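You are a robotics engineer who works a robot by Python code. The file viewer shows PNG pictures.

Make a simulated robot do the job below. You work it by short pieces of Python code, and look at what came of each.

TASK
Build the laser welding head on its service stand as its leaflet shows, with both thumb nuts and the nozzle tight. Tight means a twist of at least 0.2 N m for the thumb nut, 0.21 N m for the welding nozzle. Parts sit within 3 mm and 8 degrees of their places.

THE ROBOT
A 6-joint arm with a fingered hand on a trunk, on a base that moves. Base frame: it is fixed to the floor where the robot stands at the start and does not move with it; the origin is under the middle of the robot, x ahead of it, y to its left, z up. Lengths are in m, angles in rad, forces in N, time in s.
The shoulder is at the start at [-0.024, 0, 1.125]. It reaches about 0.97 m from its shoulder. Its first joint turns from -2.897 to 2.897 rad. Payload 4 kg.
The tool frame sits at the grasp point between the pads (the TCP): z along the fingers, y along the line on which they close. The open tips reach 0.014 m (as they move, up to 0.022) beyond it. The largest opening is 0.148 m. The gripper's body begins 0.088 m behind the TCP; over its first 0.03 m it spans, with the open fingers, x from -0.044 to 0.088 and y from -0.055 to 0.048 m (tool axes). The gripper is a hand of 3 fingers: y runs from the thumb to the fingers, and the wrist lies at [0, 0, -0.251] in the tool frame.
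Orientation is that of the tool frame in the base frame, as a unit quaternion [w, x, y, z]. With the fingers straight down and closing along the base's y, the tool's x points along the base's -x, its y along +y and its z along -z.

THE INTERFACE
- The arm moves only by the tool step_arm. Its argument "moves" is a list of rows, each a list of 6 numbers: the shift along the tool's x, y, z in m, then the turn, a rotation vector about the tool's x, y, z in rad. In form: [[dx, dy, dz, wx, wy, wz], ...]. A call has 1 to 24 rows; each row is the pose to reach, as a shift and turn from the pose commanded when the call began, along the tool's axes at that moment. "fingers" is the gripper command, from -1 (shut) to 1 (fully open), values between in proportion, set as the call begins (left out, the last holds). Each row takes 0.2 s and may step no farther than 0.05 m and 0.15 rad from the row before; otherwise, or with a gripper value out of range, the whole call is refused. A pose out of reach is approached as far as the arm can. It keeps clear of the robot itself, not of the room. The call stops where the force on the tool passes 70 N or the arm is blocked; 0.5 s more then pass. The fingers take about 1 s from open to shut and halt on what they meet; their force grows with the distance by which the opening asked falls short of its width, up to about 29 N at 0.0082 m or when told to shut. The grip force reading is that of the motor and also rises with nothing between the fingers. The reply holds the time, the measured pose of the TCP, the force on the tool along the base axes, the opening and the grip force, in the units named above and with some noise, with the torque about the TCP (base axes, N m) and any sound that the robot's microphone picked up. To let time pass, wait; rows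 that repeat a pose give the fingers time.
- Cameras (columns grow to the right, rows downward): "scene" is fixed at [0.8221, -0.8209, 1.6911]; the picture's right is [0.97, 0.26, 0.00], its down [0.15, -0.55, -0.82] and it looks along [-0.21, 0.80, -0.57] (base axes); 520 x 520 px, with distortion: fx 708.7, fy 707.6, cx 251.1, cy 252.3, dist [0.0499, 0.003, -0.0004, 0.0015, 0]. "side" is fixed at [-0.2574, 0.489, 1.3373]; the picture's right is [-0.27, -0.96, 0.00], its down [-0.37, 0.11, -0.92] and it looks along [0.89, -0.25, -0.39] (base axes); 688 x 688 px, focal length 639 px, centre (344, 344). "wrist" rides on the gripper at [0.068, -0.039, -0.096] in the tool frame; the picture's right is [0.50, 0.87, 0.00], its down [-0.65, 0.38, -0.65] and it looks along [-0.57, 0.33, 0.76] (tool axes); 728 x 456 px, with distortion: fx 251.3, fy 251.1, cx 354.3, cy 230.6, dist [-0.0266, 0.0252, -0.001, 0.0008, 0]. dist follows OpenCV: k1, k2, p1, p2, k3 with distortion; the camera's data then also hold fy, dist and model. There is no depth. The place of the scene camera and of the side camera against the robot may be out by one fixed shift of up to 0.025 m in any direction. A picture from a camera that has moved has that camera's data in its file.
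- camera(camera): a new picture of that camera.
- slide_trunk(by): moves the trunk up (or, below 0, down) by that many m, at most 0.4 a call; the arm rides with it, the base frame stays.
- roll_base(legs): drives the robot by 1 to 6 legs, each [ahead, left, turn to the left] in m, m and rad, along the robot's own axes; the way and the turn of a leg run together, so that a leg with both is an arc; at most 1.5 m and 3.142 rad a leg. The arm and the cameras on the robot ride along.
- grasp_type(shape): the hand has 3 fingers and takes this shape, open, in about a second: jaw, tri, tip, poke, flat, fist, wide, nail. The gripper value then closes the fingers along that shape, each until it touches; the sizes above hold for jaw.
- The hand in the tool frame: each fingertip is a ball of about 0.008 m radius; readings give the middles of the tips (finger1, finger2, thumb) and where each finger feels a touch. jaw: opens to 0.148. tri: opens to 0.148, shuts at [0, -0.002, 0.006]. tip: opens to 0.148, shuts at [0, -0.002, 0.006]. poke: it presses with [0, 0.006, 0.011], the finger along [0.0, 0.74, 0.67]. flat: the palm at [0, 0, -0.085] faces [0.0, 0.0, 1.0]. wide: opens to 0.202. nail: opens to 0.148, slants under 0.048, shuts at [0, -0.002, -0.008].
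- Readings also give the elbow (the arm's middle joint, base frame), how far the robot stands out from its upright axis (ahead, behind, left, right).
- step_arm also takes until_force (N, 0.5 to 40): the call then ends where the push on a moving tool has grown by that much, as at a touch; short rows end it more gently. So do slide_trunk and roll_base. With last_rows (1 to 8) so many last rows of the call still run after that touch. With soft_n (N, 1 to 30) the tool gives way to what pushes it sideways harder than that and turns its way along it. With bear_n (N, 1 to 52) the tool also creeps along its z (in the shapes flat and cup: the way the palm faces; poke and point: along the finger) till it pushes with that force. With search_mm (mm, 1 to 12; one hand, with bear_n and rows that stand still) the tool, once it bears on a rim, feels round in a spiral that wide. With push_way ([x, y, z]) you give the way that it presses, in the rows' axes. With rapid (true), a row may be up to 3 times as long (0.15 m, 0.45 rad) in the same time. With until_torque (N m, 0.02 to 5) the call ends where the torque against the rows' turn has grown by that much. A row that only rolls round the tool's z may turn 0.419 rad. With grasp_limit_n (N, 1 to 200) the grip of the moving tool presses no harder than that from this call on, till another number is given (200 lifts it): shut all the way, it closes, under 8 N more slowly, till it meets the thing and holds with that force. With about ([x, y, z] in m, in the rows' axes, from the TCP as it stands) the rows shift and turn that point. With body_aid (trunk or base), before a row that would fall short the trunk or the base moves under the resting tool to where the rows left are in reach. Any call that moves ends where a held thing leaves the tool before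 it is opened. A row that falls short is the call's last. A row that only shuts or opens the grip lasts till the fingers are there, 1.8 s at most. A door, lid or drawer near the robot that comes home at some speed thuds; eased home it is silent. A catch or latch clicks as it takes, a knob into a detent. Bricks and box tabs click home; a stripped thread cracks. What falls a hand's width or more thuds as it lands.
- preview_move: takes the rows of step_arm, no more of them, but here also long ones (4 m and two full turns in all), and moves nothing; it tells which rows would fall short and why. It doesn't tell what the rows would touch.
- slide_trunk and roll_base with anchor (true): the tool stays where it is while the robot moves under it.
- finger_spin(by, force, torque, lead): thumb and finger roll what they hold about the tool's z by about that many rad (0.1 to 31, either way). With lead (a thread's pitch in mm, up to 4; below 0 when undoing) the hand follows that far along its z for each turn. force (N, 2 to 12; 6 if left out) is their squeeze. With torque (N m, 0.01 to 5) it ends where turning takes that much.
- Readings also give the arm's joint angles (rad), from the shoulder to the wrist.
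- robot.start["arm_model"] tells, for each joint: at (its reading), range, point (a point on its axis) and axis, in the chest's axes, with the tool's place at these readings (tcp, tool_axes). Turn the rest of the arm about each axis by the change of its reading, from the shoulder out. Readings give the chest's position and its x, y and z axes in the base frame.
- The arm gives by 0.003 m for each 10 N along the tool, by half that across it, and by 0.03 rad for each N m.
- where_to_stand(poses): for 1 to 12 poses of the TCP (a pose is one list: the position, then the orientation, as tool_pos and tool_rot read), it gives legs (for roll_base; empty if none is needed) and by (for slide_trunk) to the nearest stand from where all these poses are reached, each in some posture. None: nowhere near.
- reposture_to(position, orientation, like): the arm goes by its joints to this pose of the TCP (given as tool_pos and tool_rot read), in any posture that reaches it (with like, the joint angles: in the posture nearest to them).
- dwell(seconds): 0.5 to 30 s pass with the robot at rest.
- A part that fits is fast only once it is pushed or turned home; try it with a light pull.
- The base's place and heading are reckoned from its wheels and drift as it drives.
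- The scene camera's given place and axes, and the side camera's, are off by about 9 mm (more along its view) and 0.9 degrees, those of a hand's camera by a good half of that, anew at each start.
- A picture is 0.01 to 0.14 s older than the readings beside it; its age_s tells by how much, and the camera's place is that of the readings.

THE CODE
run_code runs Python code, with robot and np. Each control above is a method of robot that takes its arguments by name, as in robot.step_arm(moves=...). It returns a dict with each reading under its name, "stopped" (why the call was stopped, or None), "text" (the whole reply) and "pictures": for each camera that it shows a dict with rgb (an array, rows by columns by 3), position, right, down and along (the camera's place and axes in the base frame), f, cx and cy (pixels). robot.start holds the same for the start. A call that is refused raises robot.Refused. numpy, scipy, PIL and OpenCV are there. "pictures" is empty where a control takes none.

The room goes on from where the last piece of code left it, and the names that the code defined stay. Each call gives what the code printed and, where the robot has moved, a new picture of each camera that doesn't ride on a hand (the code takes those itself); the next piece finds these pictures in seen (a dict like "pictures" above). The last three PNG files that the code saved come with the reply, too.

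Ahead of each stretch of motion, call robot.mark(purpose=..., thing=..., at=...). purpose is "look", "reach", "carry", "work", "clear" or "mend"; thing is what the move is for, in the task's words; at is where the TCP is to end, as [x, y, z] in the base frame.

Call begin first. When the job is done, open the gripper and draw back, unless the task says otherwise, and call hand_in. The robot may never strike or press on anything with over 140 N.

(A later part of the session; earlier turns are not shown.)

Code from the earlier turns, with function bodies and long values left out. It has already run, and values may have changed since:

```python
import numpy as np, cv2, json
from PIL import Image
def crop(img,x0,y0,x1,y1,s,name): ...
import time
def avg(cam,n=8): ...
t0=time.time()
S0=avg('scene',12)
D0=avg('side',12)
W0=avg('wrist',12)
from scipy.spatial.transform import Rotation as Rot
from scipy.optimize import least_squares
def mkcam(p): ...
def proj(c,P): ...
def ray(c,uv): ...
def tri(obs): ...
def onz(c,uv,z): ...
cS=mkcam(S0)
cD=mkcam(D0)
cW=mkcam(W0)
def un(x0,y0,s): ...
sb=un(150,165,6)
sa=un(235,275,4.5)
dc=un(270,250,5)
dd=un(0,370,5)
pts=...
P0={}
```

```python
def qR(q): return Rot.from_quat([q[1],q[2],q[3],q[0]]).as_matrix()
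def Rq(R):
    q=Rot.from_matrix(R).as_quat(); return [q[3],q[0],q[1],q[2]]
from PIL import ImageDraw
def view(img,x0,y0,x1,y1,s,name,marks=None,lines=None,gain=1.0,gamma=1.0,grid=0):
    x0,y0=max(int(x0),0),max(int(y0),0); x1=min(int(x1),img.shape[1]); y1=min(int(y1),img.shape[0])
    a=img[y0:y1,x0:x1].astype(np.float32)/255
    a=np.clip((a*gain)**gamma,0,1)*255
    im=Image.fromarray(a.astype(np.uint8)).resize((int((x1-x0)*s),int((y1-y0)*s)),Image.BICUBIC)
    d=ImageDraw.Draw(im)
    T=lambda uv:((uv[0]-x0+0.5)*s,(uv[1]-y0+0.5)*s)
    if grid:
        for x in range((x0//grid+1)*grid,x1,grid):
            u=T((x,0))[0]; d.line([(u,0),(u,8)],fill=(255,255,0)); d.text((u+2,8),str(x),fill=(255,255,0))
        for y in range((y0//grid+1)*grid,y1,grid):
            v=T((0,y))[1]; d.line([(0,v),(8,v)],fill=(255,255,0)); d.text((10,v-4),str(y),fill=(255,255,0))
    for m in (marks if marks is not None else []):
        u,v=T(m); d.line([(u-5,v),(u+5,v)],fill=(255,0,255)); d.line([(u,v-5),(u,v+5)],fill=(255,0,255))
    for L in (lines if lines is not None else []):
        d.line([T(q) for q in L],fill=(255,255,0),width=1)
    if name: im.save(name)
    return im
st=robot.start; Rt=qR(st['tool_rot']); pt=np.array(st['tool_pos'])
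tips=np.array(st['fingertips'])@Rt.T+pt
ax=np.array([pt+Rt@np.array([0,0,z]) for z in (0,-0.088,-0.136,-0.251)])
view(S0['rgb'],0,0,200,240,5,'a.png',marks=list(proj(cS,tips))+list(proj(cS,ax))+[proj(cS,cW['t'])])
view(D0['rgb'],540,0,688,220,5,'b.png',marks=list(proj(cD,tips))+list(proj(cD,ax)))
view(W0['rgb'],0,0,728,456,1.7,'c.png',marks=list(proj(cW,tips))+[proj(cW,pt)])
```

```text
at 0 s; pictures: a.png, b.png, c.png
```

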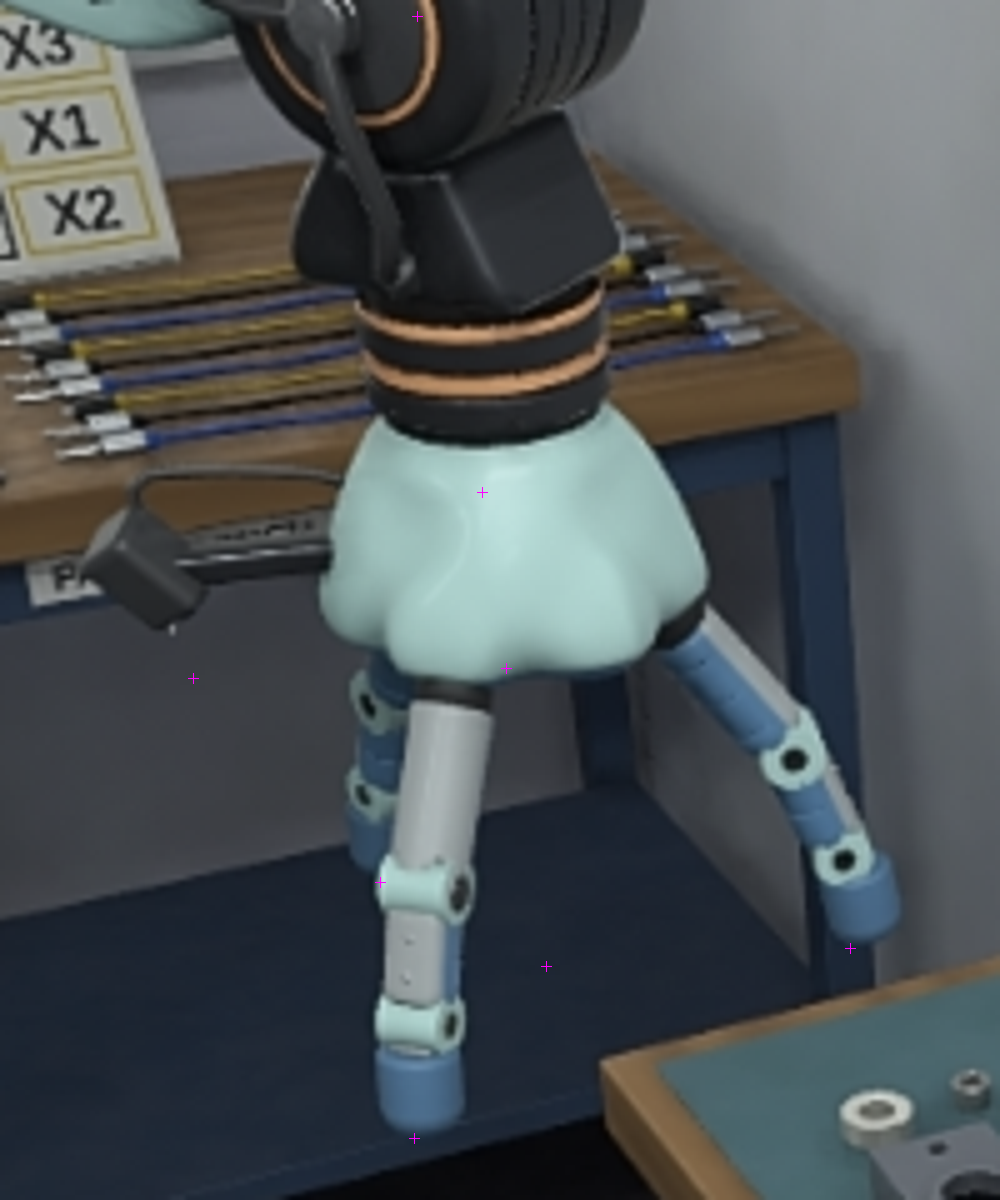

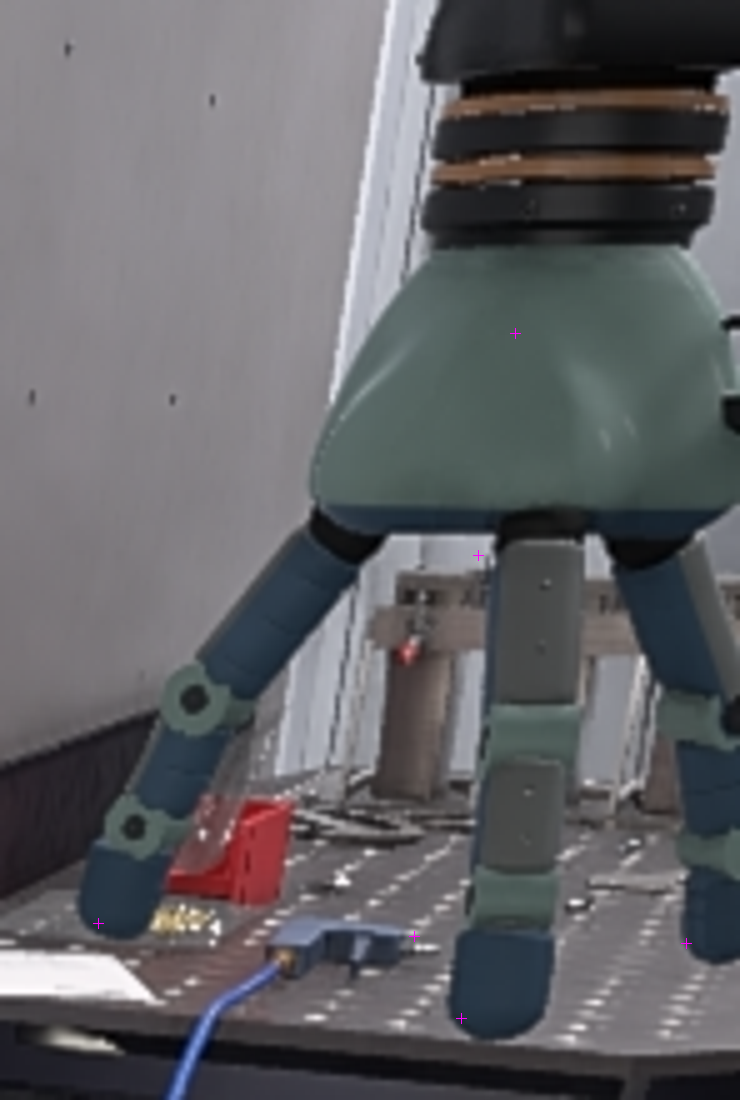

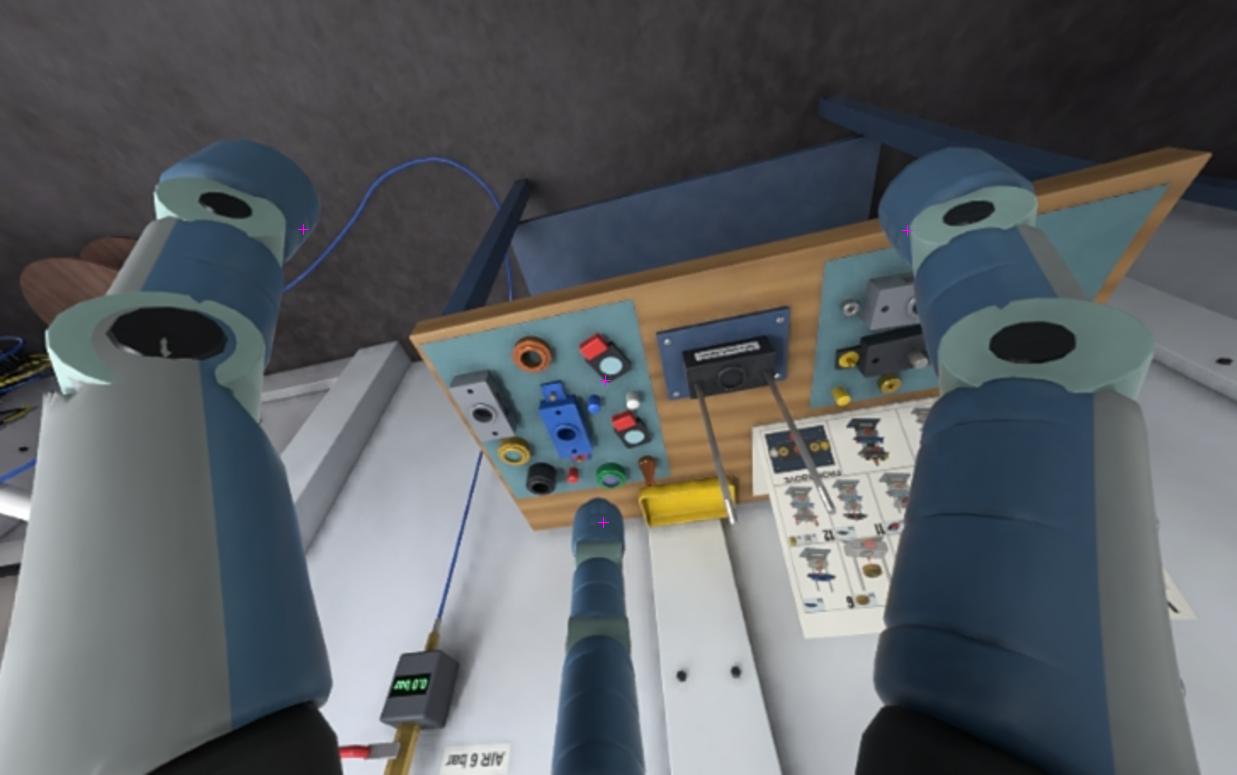

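```python
wa=un(235,160,4); db=un(130,440,4.5)
obsW={'rodLtop':wa(1018,562),'rodRtop':wa(785,587),'rodLb':wa(862,238),'rodRb':wa(703,266),'scrFL':wa(896,112),'scrFR':wa(630,163),'scrBL':wa(888,244),'scrBR':wa(651,288),
'ring':wa(783,249),'g1h1':wa(166,281),'g1h2':wa(225,380),'bh1':wa(374,330),'bh2':wa(412,421),'matR_FL':wa(550,66),'matR_BL':wa(637,478),'matR_FR':wa(53,172),
'cu':wa(311,201),'gold':wa(266,430),'green':wa(497,485),'dr1':wa(497,220),'dr2':wa(553,387),'nut2':wa(1157,267),'ycap':wa(1045,300),'stud':wa(1228,209),'matL_BR':wa(968,320),'bush2':wa(1063,85),'g2h2':wa(1143,88),'th2':wa(1121,208),'wcap':wa(549,309),'bcap':wa(459,319),'rcap':wa(407,486)}
obsS={k:v[0] for k,v in pts.items()}; obsD={k:v[1] for k,v in pts.items()}
del obsD['matL_BR']
obsS.update(scrBR=sb(948,884),g2h1=sb(225,387),g2h2=sb(319,509),th1=sb(406,341),th2=sb(527,451),bush2=sb(367,590),matL_FR=sb(238,724),wcap=sa(403,236),bcap=sa(473,324),rcap=sa(916,312),pinY=sb(570,490),pinW=sb(370,314),pinB=sa(484,438),pinR=sa(788,317))
obsD.update(scrBL=dc(202,945),g2h1=db(663,387),g2h2=db(859,216),th1=db(417,324),th2=db(601,156),bush2=db(914,201),matL_FR=db(1163,255),bcap=dc(629,589),pinY=db(654,112),pinW=db(353,385),pinB=dc(772,565),pinR=dc(433,483))
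names=sorted(set(obsS)|set(obsD)|set(obsW)); names=[n for n in names if (n in obsS)+(n in obsD)+(n in obsW)>=2]
def adj(c,x):
    d=dict(c); d['t']=c['t']+x[:3]; d['R']=Rot.from_rotvec(x[3:6]).as_matrix()@c['R']; return d
X0=np.array([tri([(c,o[n]) for c,o in ((cS,obsS),(cD,obsD),(cW,obsW)) if n in o])[0] for n in names])
hs=un(0,0,5); hd=un(540,0,5)
tipS={1:hs(863,905),2:hs(420,1095)}; tipD={1:hd(121,900),0:hd(501,997)}
def res(x):
    cs=[adj(cS,x[0:6]),adj(cD,x[6:12]),adj(cW,x[12:18])]; sh=x[18:21]; X=dict(zip(names,x[21:].reshape(-1,3))); r=[]
    for c,o in zip(cs,(obsS,obsD,obsW)):
        ns=[n for n in names if n in o]; r+=list(((proj(c,np.array([X[n] for n in ns]))-np.array([o[n] for n in ns]))/0.35).ravel())
    r+=list((x[0:3]-sh)/0.006)+list((x[6:9]-sh)/0.006)+list(sh/0.012)+list(x[3:6]/0.01)+list(x[9:12]/0.01)+list(x[12:15]/0.003)+list(x[15:18]/0.006)
    for i,uv in tipS.items(): r+=list((proj(cs[0],tips[i])-uv)/1.0)
    for i,uv in tipD.items(): r+=list((proj(cs[1],tips[i])-uv)/1.0)
    for a in 'LR': r+=list((X['rod%stop'%a]-X['rod%sb'%a])[:2]/0.0003)
    for grp in (['matR_FL','matR_BL','matR_FR','matL_BR','matL_BL','matL_FR'],['g1h1','g1h2','g2h1','g2h2'],['nut1','nut2'],['bush1','bush2'],['dr1','dr2'],['scrFL','scrFR','scrBL','scrBR'],['bFL','bFR','bBR','bBL','rodLb','rodRb'],['rodLtop','rodRtop'],['bh1','bh2'],['th1','th2'],['ycap','wcap','bcap','rcap']):
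        z=np.array([X[n][2] for n in grp]); r+=list((z-z.mean())/0.0003)
    return np.array(r)
sol=least_squares(res,np.r_[np.zeros(21),X0.ravel()],loss='soft_l1',x_scale=0.001)
x=sol.x; print(x[:21], np.sqrt(np.mean(sol.fun**2)))
cS1,cD1,cW1=adj(cS,x[0:6]),adj(cD,x[6:12]),adj(cW,x[12:18]); X1=dict(zip(names,x[21:].reshape(-1,3)))
O=(X1['rodLb']+X1['rodRb'])/2; u=X1['rodRb']+X1['rodRtop']-X1['rodLb']-X1['rodLtop']; yawT=np.arctan2(u[1],u[0])
zmat=X1['matR_FL'][2]
RT=Rot.from_euler('z',yawT).as_matrix(); OT=np.array([O[0],O[1],zmat]); print(OT,np.degrees(yawT))
for n in names: print(n,((X1[n]-OT)@RT*1000).round(1))
print('robot',(-OT)@RT)
```

```text
[ 0.0035 -0.0064 -0.0203  0.0106  0.0031  0.0057  0.012   0.0011 -0.0109 -0.006  -0.001  -0.002   0.0036  0.0034 -0.0023  0.0048 -0.0008  0.0099
  0.0064 -0.0022 -0.0134] 0.7766124320029192
[0.5707 0.2291 0.8218] -45.88343011790463
bBL [-54.7  26.2  47.3]
bBR [53.6 26.  47.2]
bFL [-54.4 -26.5  47.4]
bFR [ 55.1 -27.2  47.2]
bcap [192.7  33.9  22.9]
bh1 [246.1  29.2  22.8]
bh2 [246.4 117.1  22.6]
black [323.5 179.3  36.7]
bush1 [-346.3    5.2   13.9]
bush2 [-157.   -44.7   13.8]
cu [252.7 -69.6  19.3]
dr1 [153.3 -27.9  11.4]
dr2 [148.4 119.1  11.2]
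g1h1 [351.3 -44.5  29.4]
g1h2 [351.5  43.1  29.3]
g2h1 [-277.2  -42.1   29.3]
g2h2 [-189.3  -46.1   29.2]
gold [347.5 106.2  23. ]
green [207.5 207.2  22.3]
matL_BL [-447.6  132.8    0.1]
matL_BR [-126.9  133.8    0. ]
matL_FR [-125.6 -109.6   -0.1]
matR_BL [104.8 246.3   0.1]
matR_FL [ 105.8 -114.4    0. ]
matR_FR [ 397.7 -113.4    0.1]
noz [139.6 193.6  52.7]
nut1 [-334.    96.4   14.9]
nut2 [-229.5  100.3   14.9]
pinB [245.5   1.8  20.8]
pinR [246.8 144.1  21.5]
pinW [-309.8   32.8   22.1]
pinY [-167.1   40.3   21.8]
rcap [270.  187.1  22.9]
ring [-0.3 -1.4 50.9]
rodLb [-44.   -0.   47.6]
rodLtop [-44.    0.1 257.3]
rodRb [44.   0.  47.9]
rodRtop [ 44.1   0.1 257. ]
scrBL [-70.9  46.3  10.3]
scrBR [72.4 45.9 10.4]
scrFL [-72.2 -47.9  10.4]
scrFR [ 72.1 -48.1  10.4]
stud [-239.1   35.9   46.1]
th1 [-283.1   34.1   23.3]
th2 [-195.4   38.7   23.2]
wcap [136.3  39.   22.9]
wring [-343.8  -42.7   13.4]
ycap [-162.8  104.8   22.9]
robot [-0.2328 -0.5692 -0.8218]
at 0 s; pictures: none, as the robot has not moved
```

```python
ef=np.array([-np.sqrt(3)/2,0.5,0]); ez=np.array([0,0,1.]); er=np.cross(ez,ef)   # hand: forward (finger2), along, right
B=np.array([er,ef,ez]).T
def Rh(psi=0,th=0,side=0):
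    M=np.array([[1,0,0],[0,1,0],[0,0,-1.]]).T
    if np.linalg.det(M@B.T)<0: M[:,0]*=-1
    R0=M@B.T
    return Rot.from_euler('z',psi,degrees=True).as_matrix()@Rot.from_rotvec(np.radians([th,-side,0])).as_matrix()@R0
print(Rh(0,20)@ez,Rh(0,20)@ef,Rh(0,0,20)@ez,np.linalg.det(Rh()),er,Rh()@er)
def T2B(p): return OT+np.asarray(p,float)/1000@RT.T
def B2T(p): return (np.asarray(p,float)-OT)@RT*1000
def pose(p,R): return list(T2B(p))+Rq(RT@R)
key=[((253,-70,15),Rh(0,6)),((0,0,62),Rh(0,16)),((0,-12,290),Rh(0,10)),((340,0,20),Rh(-90,10)),((347,106,15),Rh(0,6)),((323,179,25),Rh(0,8)),((258,73,18),Rh(90,10)),((207,207,15),Rh(0,6)),((-334,96,12),Rh(0,0)),((-346,5,12),Rh(0,0)),((140,194,12),Rh(0,0)),((0,0,330),Rh(0,0))]
r=robot.where_to_stand(poses=[[float(v) for v in pose(*k)] for k in key]); print(r['text']); print({k:v for k,v in r.items() if k not in('text',)})
view(S0['rgb'],0,330,200,520,4,'a.png',gain=1.5,gamma=0.7)
view(W0['rgb'],0,0,728,456,1.5,'b.png',gain=1.3,gamma=0.7)
```

```text
[ 0.      0.342  -0.9397] [0.     0.9397 0.342 ] [ 0.342   0.     -0.9397] 0.9999999999999999 [-0.5   -0.866  0.   ] [1. 0. 0.]
legs: [[0.375, -0.075, 0.0]]
by: 0.0
{'stopped': None, 'legs': [[0.375, -0.075, 0.0]], 'by': 0.0, 'pictures': {}}
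at 0 s; pictures: scene, side, a.png, b.png
```

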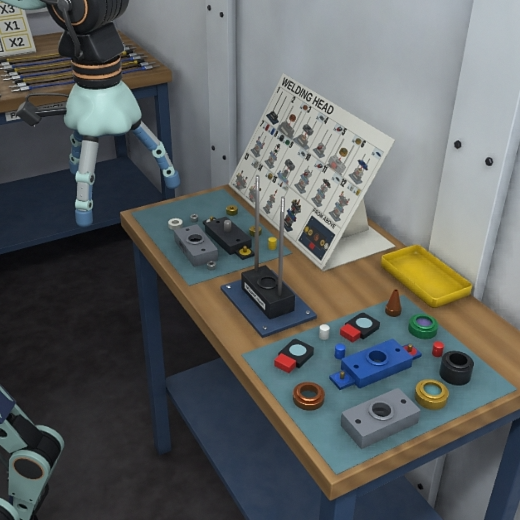

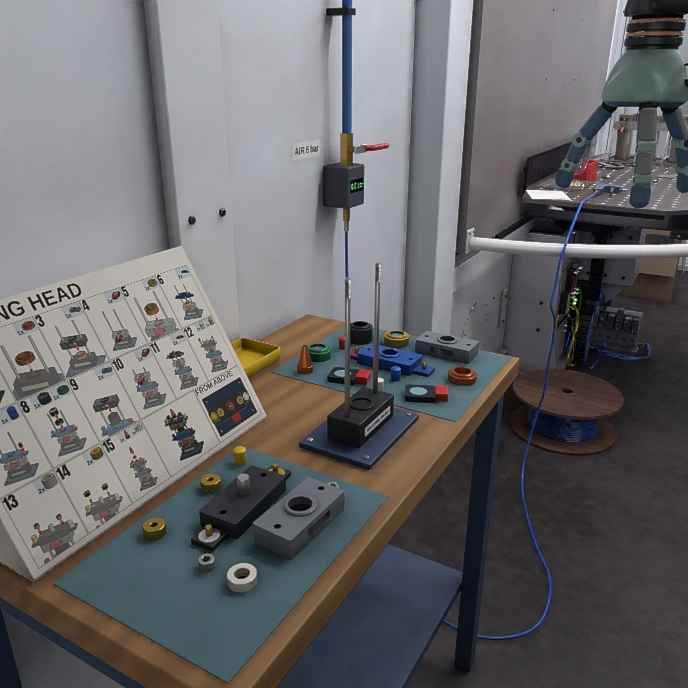

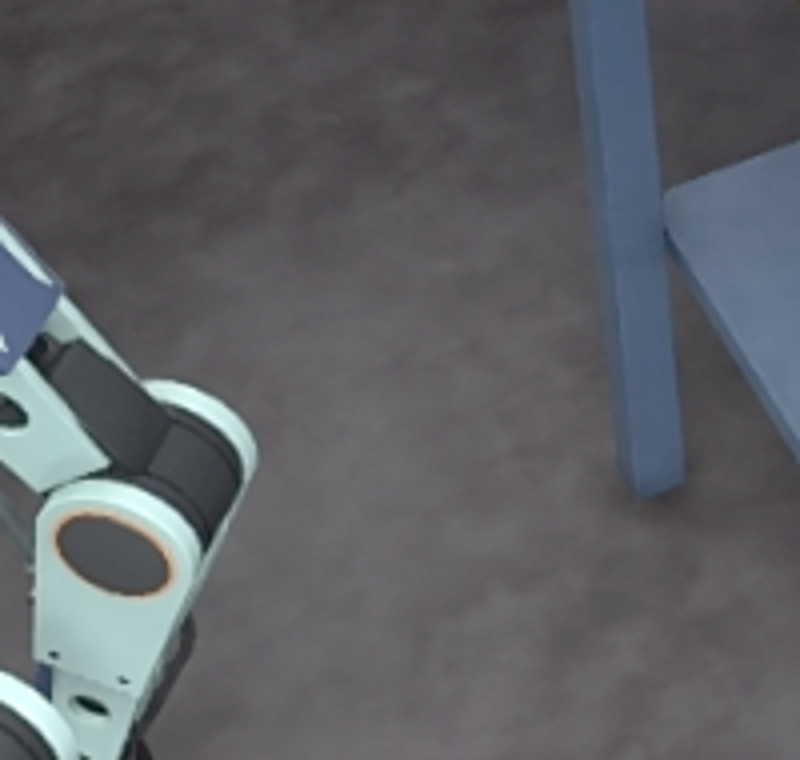

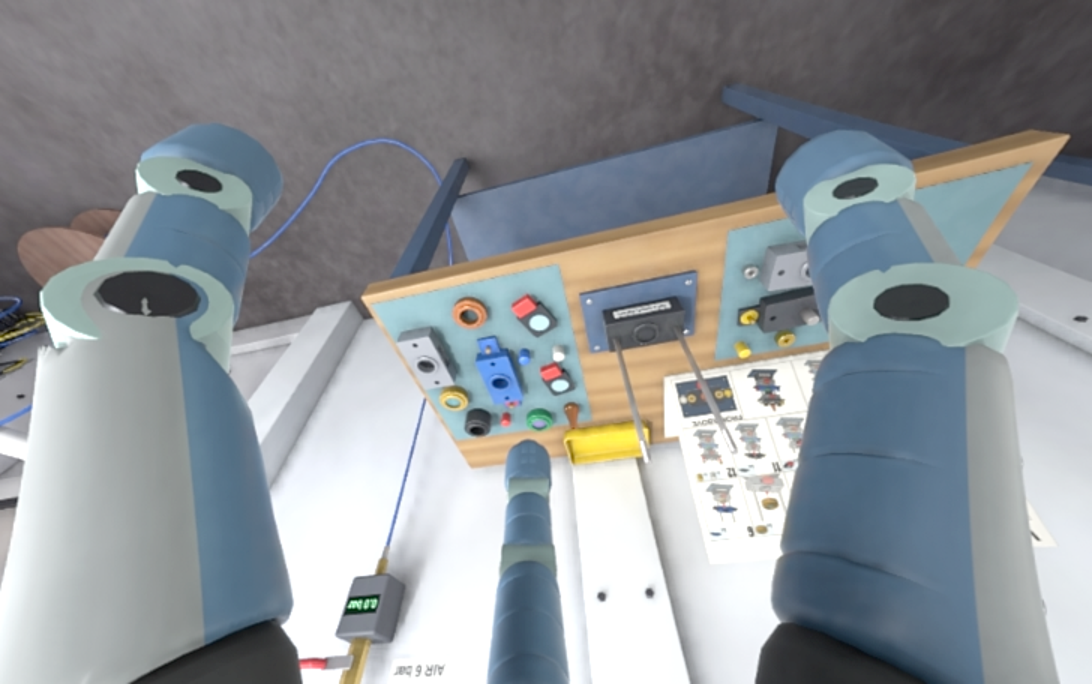

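```python
# bench, shelf, leaflet
def TT(obs): 
    P,e=tri(obs); return B2T(P).round(0),round(e[0]*2000,1)
print('bench FR',TT([(cS1,(331,479)),(cD1,(519,357))]), 'bench FL',B2T(onz(cS1,(120,213),zmat-0.001)).round(0),'bench BR',B2T(onz(cD1,(308,314),zmat)).round(0))
print('leaflet BR',TT([(cS1,(322.5,270)),(cD1,(266,419))]),'TR',TT([(cS1,(394.5,139.5)),(cD1,(181,245))]),'BL',TT([(cS1,(228.5,184)),(cD1,(33,581))]))
print('leg FL foot',B2T(onz(cS1,(163,452),0)).round(0),'leg FR foot',B2T(onz(cD1,(464,670),0)).round(0))
for z in (0.2,0.25,0.3): print('shelf FL',z,B2T(onz(cS1,(166,380),z)).round(0),'FR',B2T(onz(cD1,(462,572),z)).round(0))
for uv in ((28,468),(0,513),(63,443)):
    d=ray(cS1,uv); print('knee',[ (cS1['t']+d*(y-cS1['t'][1])/d[1]).round(3) for y in (-0.07,0.0,0.07)])
AM=robot.start['arm_model']; J=[0,1,3,4,5,6]
Ap=np.array(AM['point'])[J]; Aa=np.array(AM['axis'])[J]; Aa/=np.linalg.norm(Aa,axis=1)[:,None]; Aq=np.array(AM['at'])[J]; Ar=np.array(AM['range'])[J]
At=np.array(AM['tcp']); AR=np.array(AM['tool_axes']).T; U,_,Vt=np.linalg.svd(AR); AR=U@Vt
def fk(q,ch):
    R=np.eye(3); t=np.zeros(3); P=[];A=[]
    for i in range(6):
        P.append(R@Ap[i]+t); A.append(R@Aa[i])
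        Ri=Rot.from_rotvec(Aa[i]*(q[i]-Aq[i])).as_matrix(); t=t+R@(Ap[i]-Ri@Ap[i]); R=R@Ri
    cp,cR=ch
    return cp+cR@(R@At+t), cR@R@AR, np.array(P)@cR.T+cp, np.array(A)@cR.T
def ik(p,R,q0,ch):
    q=np.array(q0,float)
    for it in range(200):
        p1,R1,P,A=fk(q,ch); e=np.r_[p-p1,0.3*Rot.from_matrix(R@R1.T).as_rotvec()]
        if np.linalg.norm(e)<1e-5: break
        Jm=np.vstack([np.cross(A,p1-P).T,0.3*A.T]); dq=Jm.T@np.linalg.solve(Jm@Jm.T+1e-4*np.eye(6),e)
        q+=dq*min(1,0.2/np.abs(dq).max())
    return q,np.linalg.norm(e)
def chest(r): return np.array(r['chest position']),np.array(r['chest axes']).T
print(fk(Aq,chest(st))[:2])
def standchest(X,Y,dz=0,pitch=0.132,fx=-0.054):
    Rb=RT@Rot.from_euler('z',90,degrees=True).as_matrix(); p=T2B((X,Y,0)); p[2]=0
    return p+Rb@np.array([fx,0,1.129+dz]),Rb@Rot.from_euler('y',pitch).as_matrix()
key[6]=((234,73,18),Rh(-90,10)); key.append(((0,12,120),Rh(-180,10)))
for dz in (0,-0.15,-0.25):
    ch=standchest(30,-430,dz); print(dz)
    for p,R in key:
        q,e=ik(T2B(p),RT@R,[0,0.3,1.8,0,0.9,-1 if p!=(0,12,120) else 2],ch); print('  ',p,q.round(2),round(e,4))
```

```text
bench FR (array([ 405., -130.,    2.]), np.float64(4.4)) bench FL [-462. -131.   -1.] bench BR [401. 356.   0.]
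leaflet BR (array([-39., 153.,  -1.]), np.float64(4.6)) TR (array([-37., 302., 261.]), np.float64(0.1)) BL (array([-458.,  152.,    3.]), np.float64(2.6))
leg FL foot [-434.  -95. -822.] leg FR foot [ 367. -100. -822.]
shelf FL 0.2 [-511.  -38. -622.] FR [ 465.  -43. -622.]
shelf FL 0.25 [-462.  -56. -572.] FR [ 410.  -59. -572.]
shelf FL 0.3 [-413.  -73. -522.] FR [ 356.  -75. -522.]
knee [array([ 0.178, -0.07 ,  0.568]), array([0.118, 0.   , 0.466]), array([0.058, 0.07 , 0.364])]
knee [array([ 0.082, -0.07 ,  0.399]), array([0.014, 0.   , 0.281]), array([-0.055,  0.07 ,  0.164])]
knee [array([ 0.266, -0.07 ,  0.664]), array([0.215, 0.   , 0.571]), array([0.163, 0.07 , 0.477])]
(array([ 0.419 , -0.0571,  1.2094]), array([[-1.    ,  0.    ,  0.0006],
       [ 0.    ,  1.    ,  0.    ],
       [-0.0006,  0.    , -1.    ]]))
0
   (253, -70, 15) [ 0.55  0.56  2.1   0.43  0.3  -2.  ] 0.0
   (0, 0, 62) [-0.08  0.39  2.23 -0.28  0.11 -0.7 ] 0.0
   (0, -12, 290) [-0.08 -0.02  1.97 -0.03  0.89 -0.95] 0.0
   (340, 0, 20) [ 0.53  0.71  1.72 -0.17  0.52  0.15] 0.0
   (347, 106, 15) [ 0.54  0.91  1.28  0.18  0.75 -1.7 ] 0.0
   (323, 179, 25) [ 0.46  1.01  1.01  0.15  0.88 -1.59] 0.0
   (234, 73, 18) [ 0.3   0.74  1.62 -0.22  0.62  0.41] 0.0
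   (207, 207, 15) [ 0.27  1.    1.06  0.08  0.86 -1.37] 0.0
   (-334, 96, 12) [-0.58  1.02  1.05 -0.09  0.96 -0.42] 0.0
   (-346, 5, 12) [-0.68  0.86  1.42 -0.12  0.76 -0.28] 0.0
   (140, 194, 12) [ 0.17  0.99  1.07  0.03  0.95 -1.23] 0.0
   (0, 0, 330) [-0.07  0.08  1.7  -0.01  1.23 -0.97] 0.0
   (0, 12, 120) [-0.06  0.47  1.77  0.    0.94  2.15] 0.0
-0.15
   (253, -70, 15) [ 0.58  0.23  2.06  0.21  0.66 -1.78] 0.0
   (0, 0, 62) [-0.08  0.06  2.14 -0.06  0.53 -0.92] 0.0
   (0, -12, 290) [-0.09 -0.09  1.61 -0.03  1.32 -0.96] 0.0
   (340, 0, 20) [ 0.55  0.45  1.68 -0.11  0.82  0.05] 0.0
   (347, 106, 15) [ 0.55  0.69  1.24  0.15  1.02 -1.66] 0.0
   (323, 179, 25) [ 0.47  0.83  0.94  0.13  1.14 -1.56] 0.0
   (234, 73, 18) [ 0.31  0.49  1.57 -0.16  0.9   0.32] 0.0
   (207, 207, 15) [ 0.28  0.8   1.    0.07  1.12 -1.35] 0.0
   (-334, 96, 12) [-0.6   0.82  1.   -0.08  1.22 -0.42] 0.0
   (-346, 5, 12) [-0.71  0.63  1.38 -0.1   1.03 -0.29] 0.0
   (140, 194, 12) [ 0.17  0.79  1.01  0.02  1.21 -1.23] 0.0
   (0, 0, 330) [-0.08  0.08  1.27 -0.01  1.66 -0.97] 0.0
   (0, 12, 120) [-0.06  0.27  1.61  0.    1.3   2.16] 0.0
-0.25
   (253, -70, 15) [ 0.6   0.08  1.94  0.16  0.94 -1.73] 0.0
   (0, 0, 62) [-0.09 -0.07  1.98 -0.05  0.83 -0.94] 0.0
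   (0, -12, 290) [-0.09 -0.04  1.26 -0.03  1.62 -0.96] 0.0
   (340, 0, 20) [ 0.56  0.33  1.55 -0.09  1.06  0.01] 0.0
   (347, 106, 15) [ 0.56  0.61  1.09  0.13  1.25 -1.64] 0.0
   (323, 179, 25) [ 0.48  0.79  0.71  0.13  1.4  -1.53] 0.0
   (234, 73, 18) [ 0.31  0.39  1.45 -0.14  1.13  0.27] 0.0
   (207, 207, 15) [ 0.29  0.75  0.81  0.07  1.36 -1.34] 0.0
   (-334, 96, 12) [-0.61  0.77  0.81 -0.08  1.46 -0.43] 0.0
   (-346, 5, 12) [-0.72  0.53  1.25 -0.09  1.26 -0.3 ] 0.0
   (140, 194, 12) [ 0.18  0.74  0.83  0.02  1.45 -1.23] 0.0
   (0, 0, 330) [-0.08  0.21  0.76 -0.01  2.03 -0.97] 0.0
   (0, 12, 120) [-0.06  0.22  1.4   0.    1.56  2.16] 0.0
at 0 s; pictures: none, as the robot has not moved
```

```python
robot.mark(purpose='reach',thing='copper ring',at=[float(v) for v in T2B((253,-70,15))])
r=robot.slide_trunk(by=-0.17,anchor=True); print(r['text'])
```

```text
t: 3.1
tool_pos: [0.4188, -0.0575, 1.2104]
tool_rot: [0.0, 0.0, 1.0, 0.001]
force: [1.1, -0.7, -0.1]
moment: [0.02, 0.02, 0.01]
finger_gap: 0.1478
finger_force: 0.1
shape: jaw
fingertips: [[0.0704, 0.0407, 0.0057], [-0.0721, 0.0408, 0.0062], [0.0001, -0.0818, 0.0051]]
joint angles: [0.169, 0.086, 0.0, 0.906, 0.038, 1.937, -1.723]
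elbow: [0.1137, -0.0119, 1.3011]
trunk travel left (down, up): [-0.105, 0.212]
robot x, y, heading: [-0.0007, -0.0035, 0.003]
stands out: [0.502, 0.317, 0.34, 0.26]
chest position: [-0.0624, -0.0003, 0.961]
chest axes: [[0.9769, 0.0, -0.2139], [0.0, 1.0, 0.0], [0.2139, 0.0, 0.9769]]
at 3 s; pictures: scene, side
```

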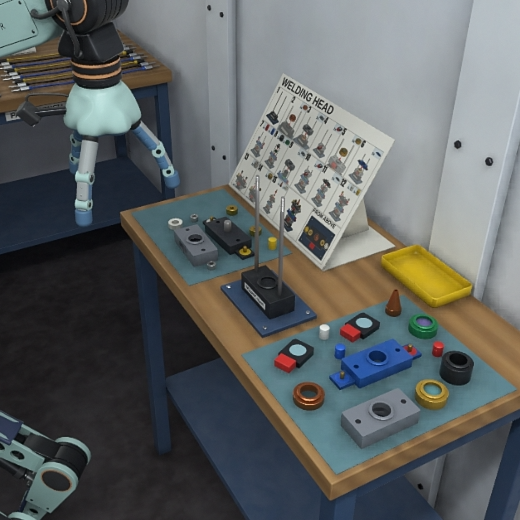

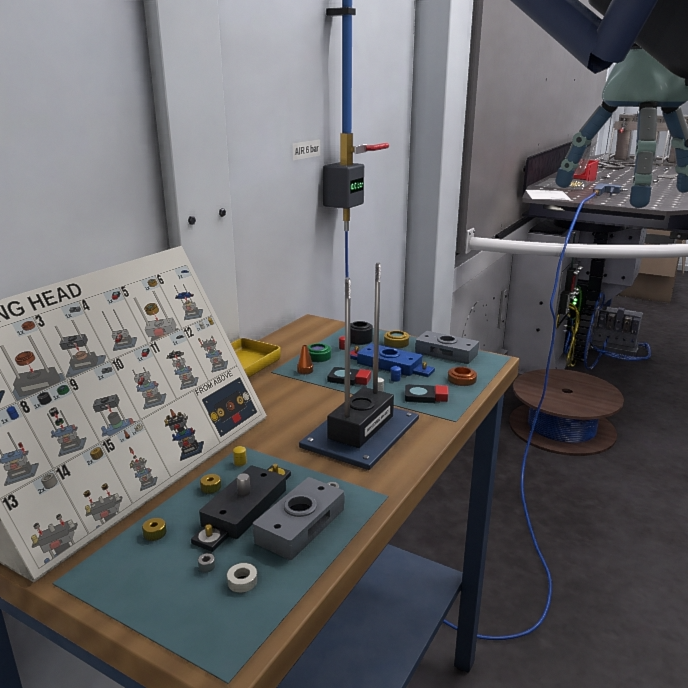

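```python
for uv in ((57,478),(90,455)):
    d=ray(cS1,uv); print('knee',[ (cS1['t']+d*(y-cS1['t'][1])/d[1]).round(3) for y in (-0.07,0.0,0.07)])
ch=standchest(20,-425,-0.168,0.2155,-0.0624)
for p,R in key:
    q,e=ik(T2B(p),RT@R,[0,0.3,1.8,0,0.9,-1 if p!=(0,12,120) else 2],ch); print('  ',p,q.round(2),round(e,4))
tgt=T2B((20,-425,0))[:2]-np.array([-0.0007,-0.0035]); phi=yawT+np.pi/2-0.003
tgt=Rot.from_euler('z',-0.003).as_matrix()[:2,:2]@tgt
v=(phi/2)/np.sin(phi/2)*Rot.from_euler('z',-phi/2).as_matrix()[:2,:2]@tgt
print(tgt,phi,v)
r=robot.roll_base(legs=[[float(v[0]),float(v[1]),float(phi)]]); print(r['text'])
print(B2T(r['tool_pos']),B2T(list(r['robot x, y, heading'][:2])+[0]))
```

```text
knee [array([ 0.237, -0.07 ,  0.558]), array([0.183, 0.   , 0.455]), array([0.129, 0.07 , 0.352])]
knee [array([ 0.317, -0.07 ,  0.647]), array([0.27 , 0.   , 0.552]), array([0.223, 0.07 , 0.458])]
   (253, -70, 15) [ 0.62  0.14  2.01  0.27  0.74 -1.85] 0.0
   (0, 0, 62) [-0.06 -0.05  2.1  -0.05  0.6  -0.96] 0.0
   (0, -12, 290) [-0.07 -0.16  1.54 -0.03  1.38 -0.98] 0.0
   (340, 0, 20) [ 0.58  0.37  1.62 -0.04  0.88 -0.02] 0.0
   (347, 106, 15) [ 0.58  0.62  1.17  0.2   1.09 -1.7 ] 0.0
   (323, 179, 25) [ 0.5   0.77  0.84  0.18  1.22 -1.58] 0.0
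   (234, 73, 18) [ 0.33  0.41  1.53 -0.12  0.95  0.26] 0.0
   (207, 207, 15) [ 0.3   0.73  0.92  0.1   1.19 -1.37] 0.0
   (-334, 96, 12) [-0.6   0.72  0.99 -0.13  1.26 -0.41] 0.0
   (-346, 5, 12) [-0.71  0.53  1.38 -0.16  1.08 -0.27] 0.0
   (140, 194, 12) [ 0.19  0.71  0.95  0.04  1.27 -1.25] 0.0
   (0, 0, 330) [-0.06  0.02  1.18 -0.01  1.73 -0.99] 0.0
   (0, 12, 120) [-0.04  0.18  1.56 -0.    1.35  2.14] 0.0
[ 0.2799 -0.0785] 0.7669793991287307 [ 0.236 -0.182]
t: 5.8
tool_pos: [0.6146, 0.165, 1.2095]
tool_rot: [0.0, -0.364, 0.931, 0.001]
force: [-0.6, -0.6, 0.0]
moment: [0.0, 0.01, 0.03]
finger_gap: 0.1478
finger_force: 0.1
shape: jaw
fingertips: [[0.0704, 0.0407, 0.0057], [-0.0721, 0.0408, 0.0062], [0.0001, -0.0818, 0.0051]]
joint angles: [0.169, 0.086, 0.0, 0.904, 0.038, 1.937, -1.723]
elbow: [0.3592, -0.0101, 1.3026]
trunk travel left (down, up): [-0.105, 0.212]
robot x, y, heading: [0.2697, -0.0781, 0.743]
stands out: [0.502, 0.317, 0.34, 0.26]
chest position: [0.2213, -0.1195, 0.9602]
chest axes: [[0.7193, 0.661, -0.2138], [-0.6766, 0.7364, 0.0001], [0.1575, 0.1446, 0.9769]]
[ 76.5749 -13.0622 387.6899] [  11.0106 -429.9014 -821.8101]
at 6 s; pictures: scene, side
```

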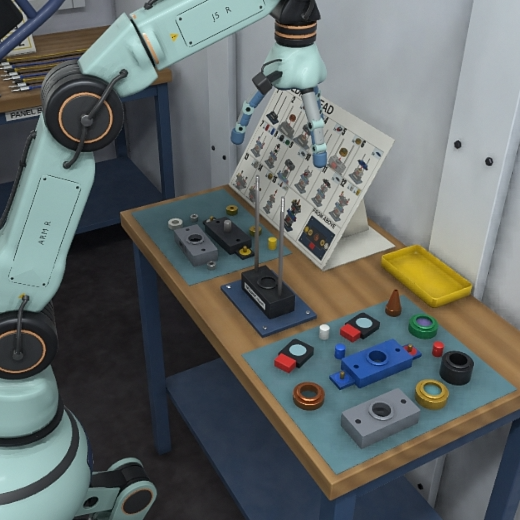

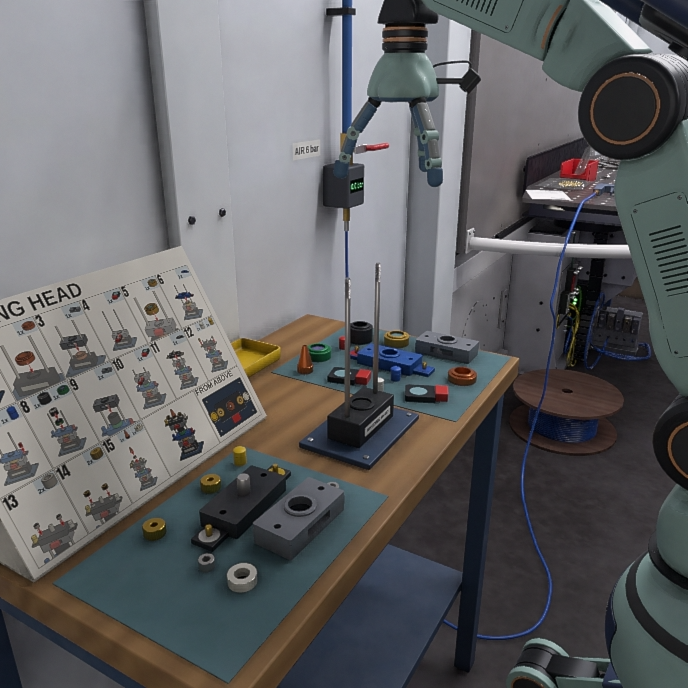

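```python
LAST=r
def avgw(n=6):
    ims=[];ps=[]
    for i in range(n):
        rr=robot.camera(camera='wrist'); p=rr['pictures']['wrist']; ims.append(p['rgb'].astype(np.float32)); ps.append(np.r_[p['position'],p['right'],p['down'],p['along']])
    ps=np.array(ps); m=ps.mean(0)
    p=dict(p); p['rgb']=np.clip(np.mean(ims,0)+0.5,0,255).astype(np.uint8); p['position'],p['right'],p['down'],p['along']=m[:3],m[3:6],m[6:9],m[9:]
    p['psd']=ps.std(0); p['keys']=list(rr.keys()); p['read']=LAST
    return p
W1=avgw(10); print(W1['psd'],W1['keys'],W1['position'])
S1=avg('scene',4); D1=avg('side',4)
for W,rd in ((W0,st),(W1,LAST)):
    c=mkcam(W); Rt=qR(rd['tool_rot']); print(Rt.T@(c['t']-rd['tool_pos']),(Rt.T@c['R']).T.ravel())
view(W1['rgb'],0,0,728,456,1.8,'a.png')
view(S1['rgb'],220,0,350,180,6,'b.png')
view(D1['rgb'],325,0,490,200,5.5,'c.png')
```

```text
[0. 0. 0. 0. 0. 0. 0. 0. 0. 0. 0. 0.] ['stopped', 'text', 'taken', 'pictures'] [0.5923 0.0888 1.3059]
[ 0.0662 -0.039  -0.0948] [ 0.5011  0.8654  0.0016 -0.6553  0.3806 -0.6525 -0.5653  0.3259  0.7578]
[ 0.068  -0.0407 -0.0965] [ 0.498   0.8672  0.0024 -0.6556  0.3783 -0.6535 -0.5676  0.3239  0.7569]
at 6 s; pictures: a.png, b.png, c.png
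```

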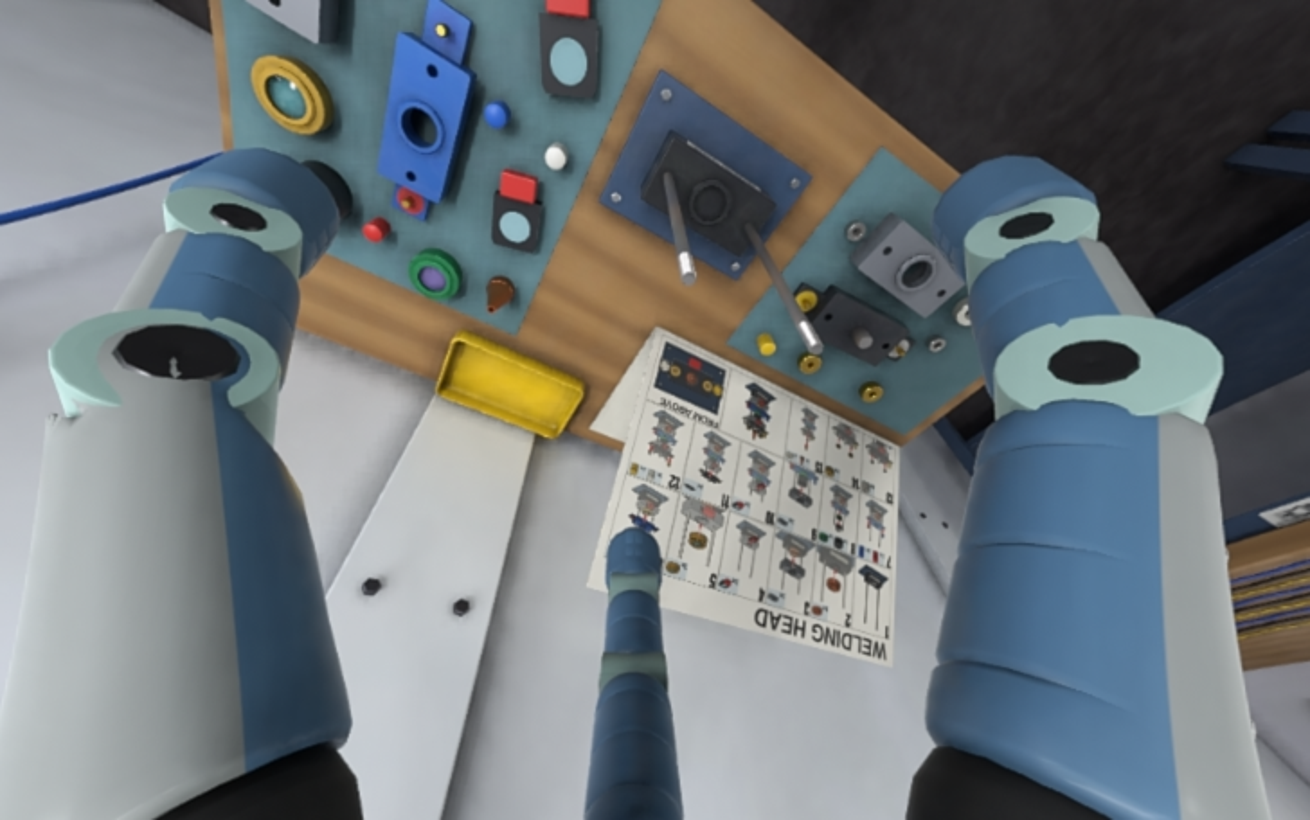

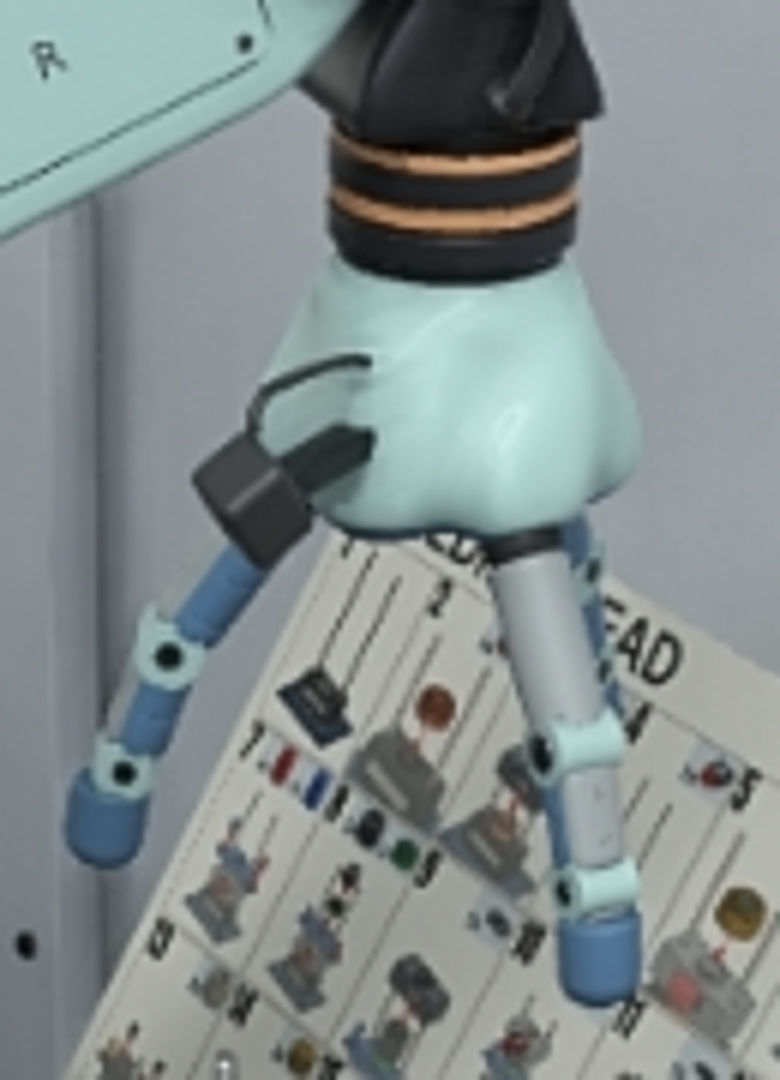

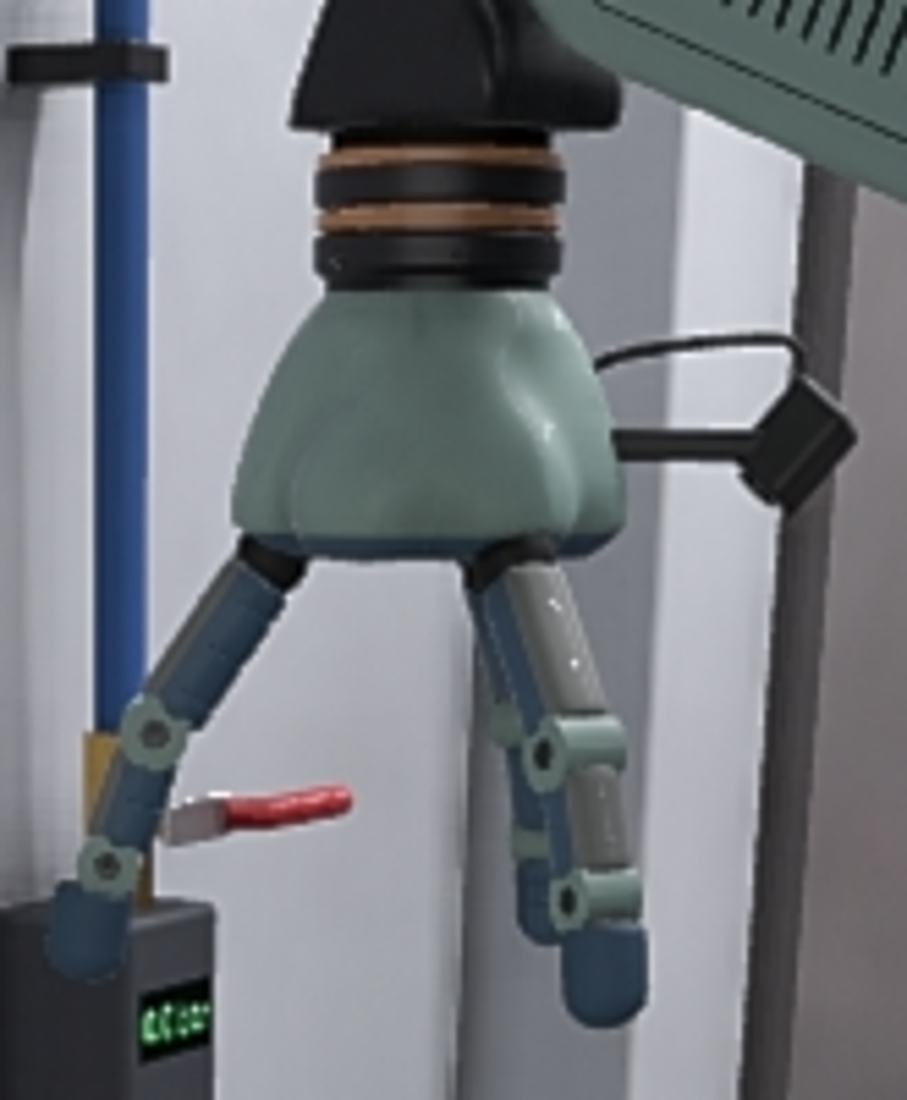

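```python
# nominal mount of the wrist camera in the tool frame
Mt=np.array([0.0675,-0.0395,-0.096]); MR=np.array([[0.5,0.866,0.002],[-0.655,0.379,-0.653],[-0.567,0.325,0.757]]).T; U,_,Vt=np.linalg.svd(MR); MR=U@Vt
def wcam(p,R,he=np.zeros(6)):
    c=dict(cW); c['t']=np.asarray(p)+R@(Mt+he[:3]); c['R']=R@Rot.from_rotvec(he[3:6]).as_matrix()@MR; return c
R0=qR(st['tool_rot']); he0=np.r_[R0.T@(cW1['t']-st['tool_pos'])-Mt,Rot.from_matrix(R0.T@cW1['R']@MR.T).as_rotvec()]; print(he0)
c1=wcam(LAST['tool_pos'],qR(LAST['tool_rot']),he0)
mk=[proj(c1,X1[n]) for n in names]
view(W1['rgb'],130,0,380,200,5,'a.png',marks=mk,grid=20)
view(W1['rgb'],320,30,560,255,5,'b.png',marks=mk,grid=20,gamma=0.8)
```

```text
[-0.0049  0.0039  0.0035 -0.0046  0.0004 -0.0115]
at 6 s; pictures: a.png, b.png
```

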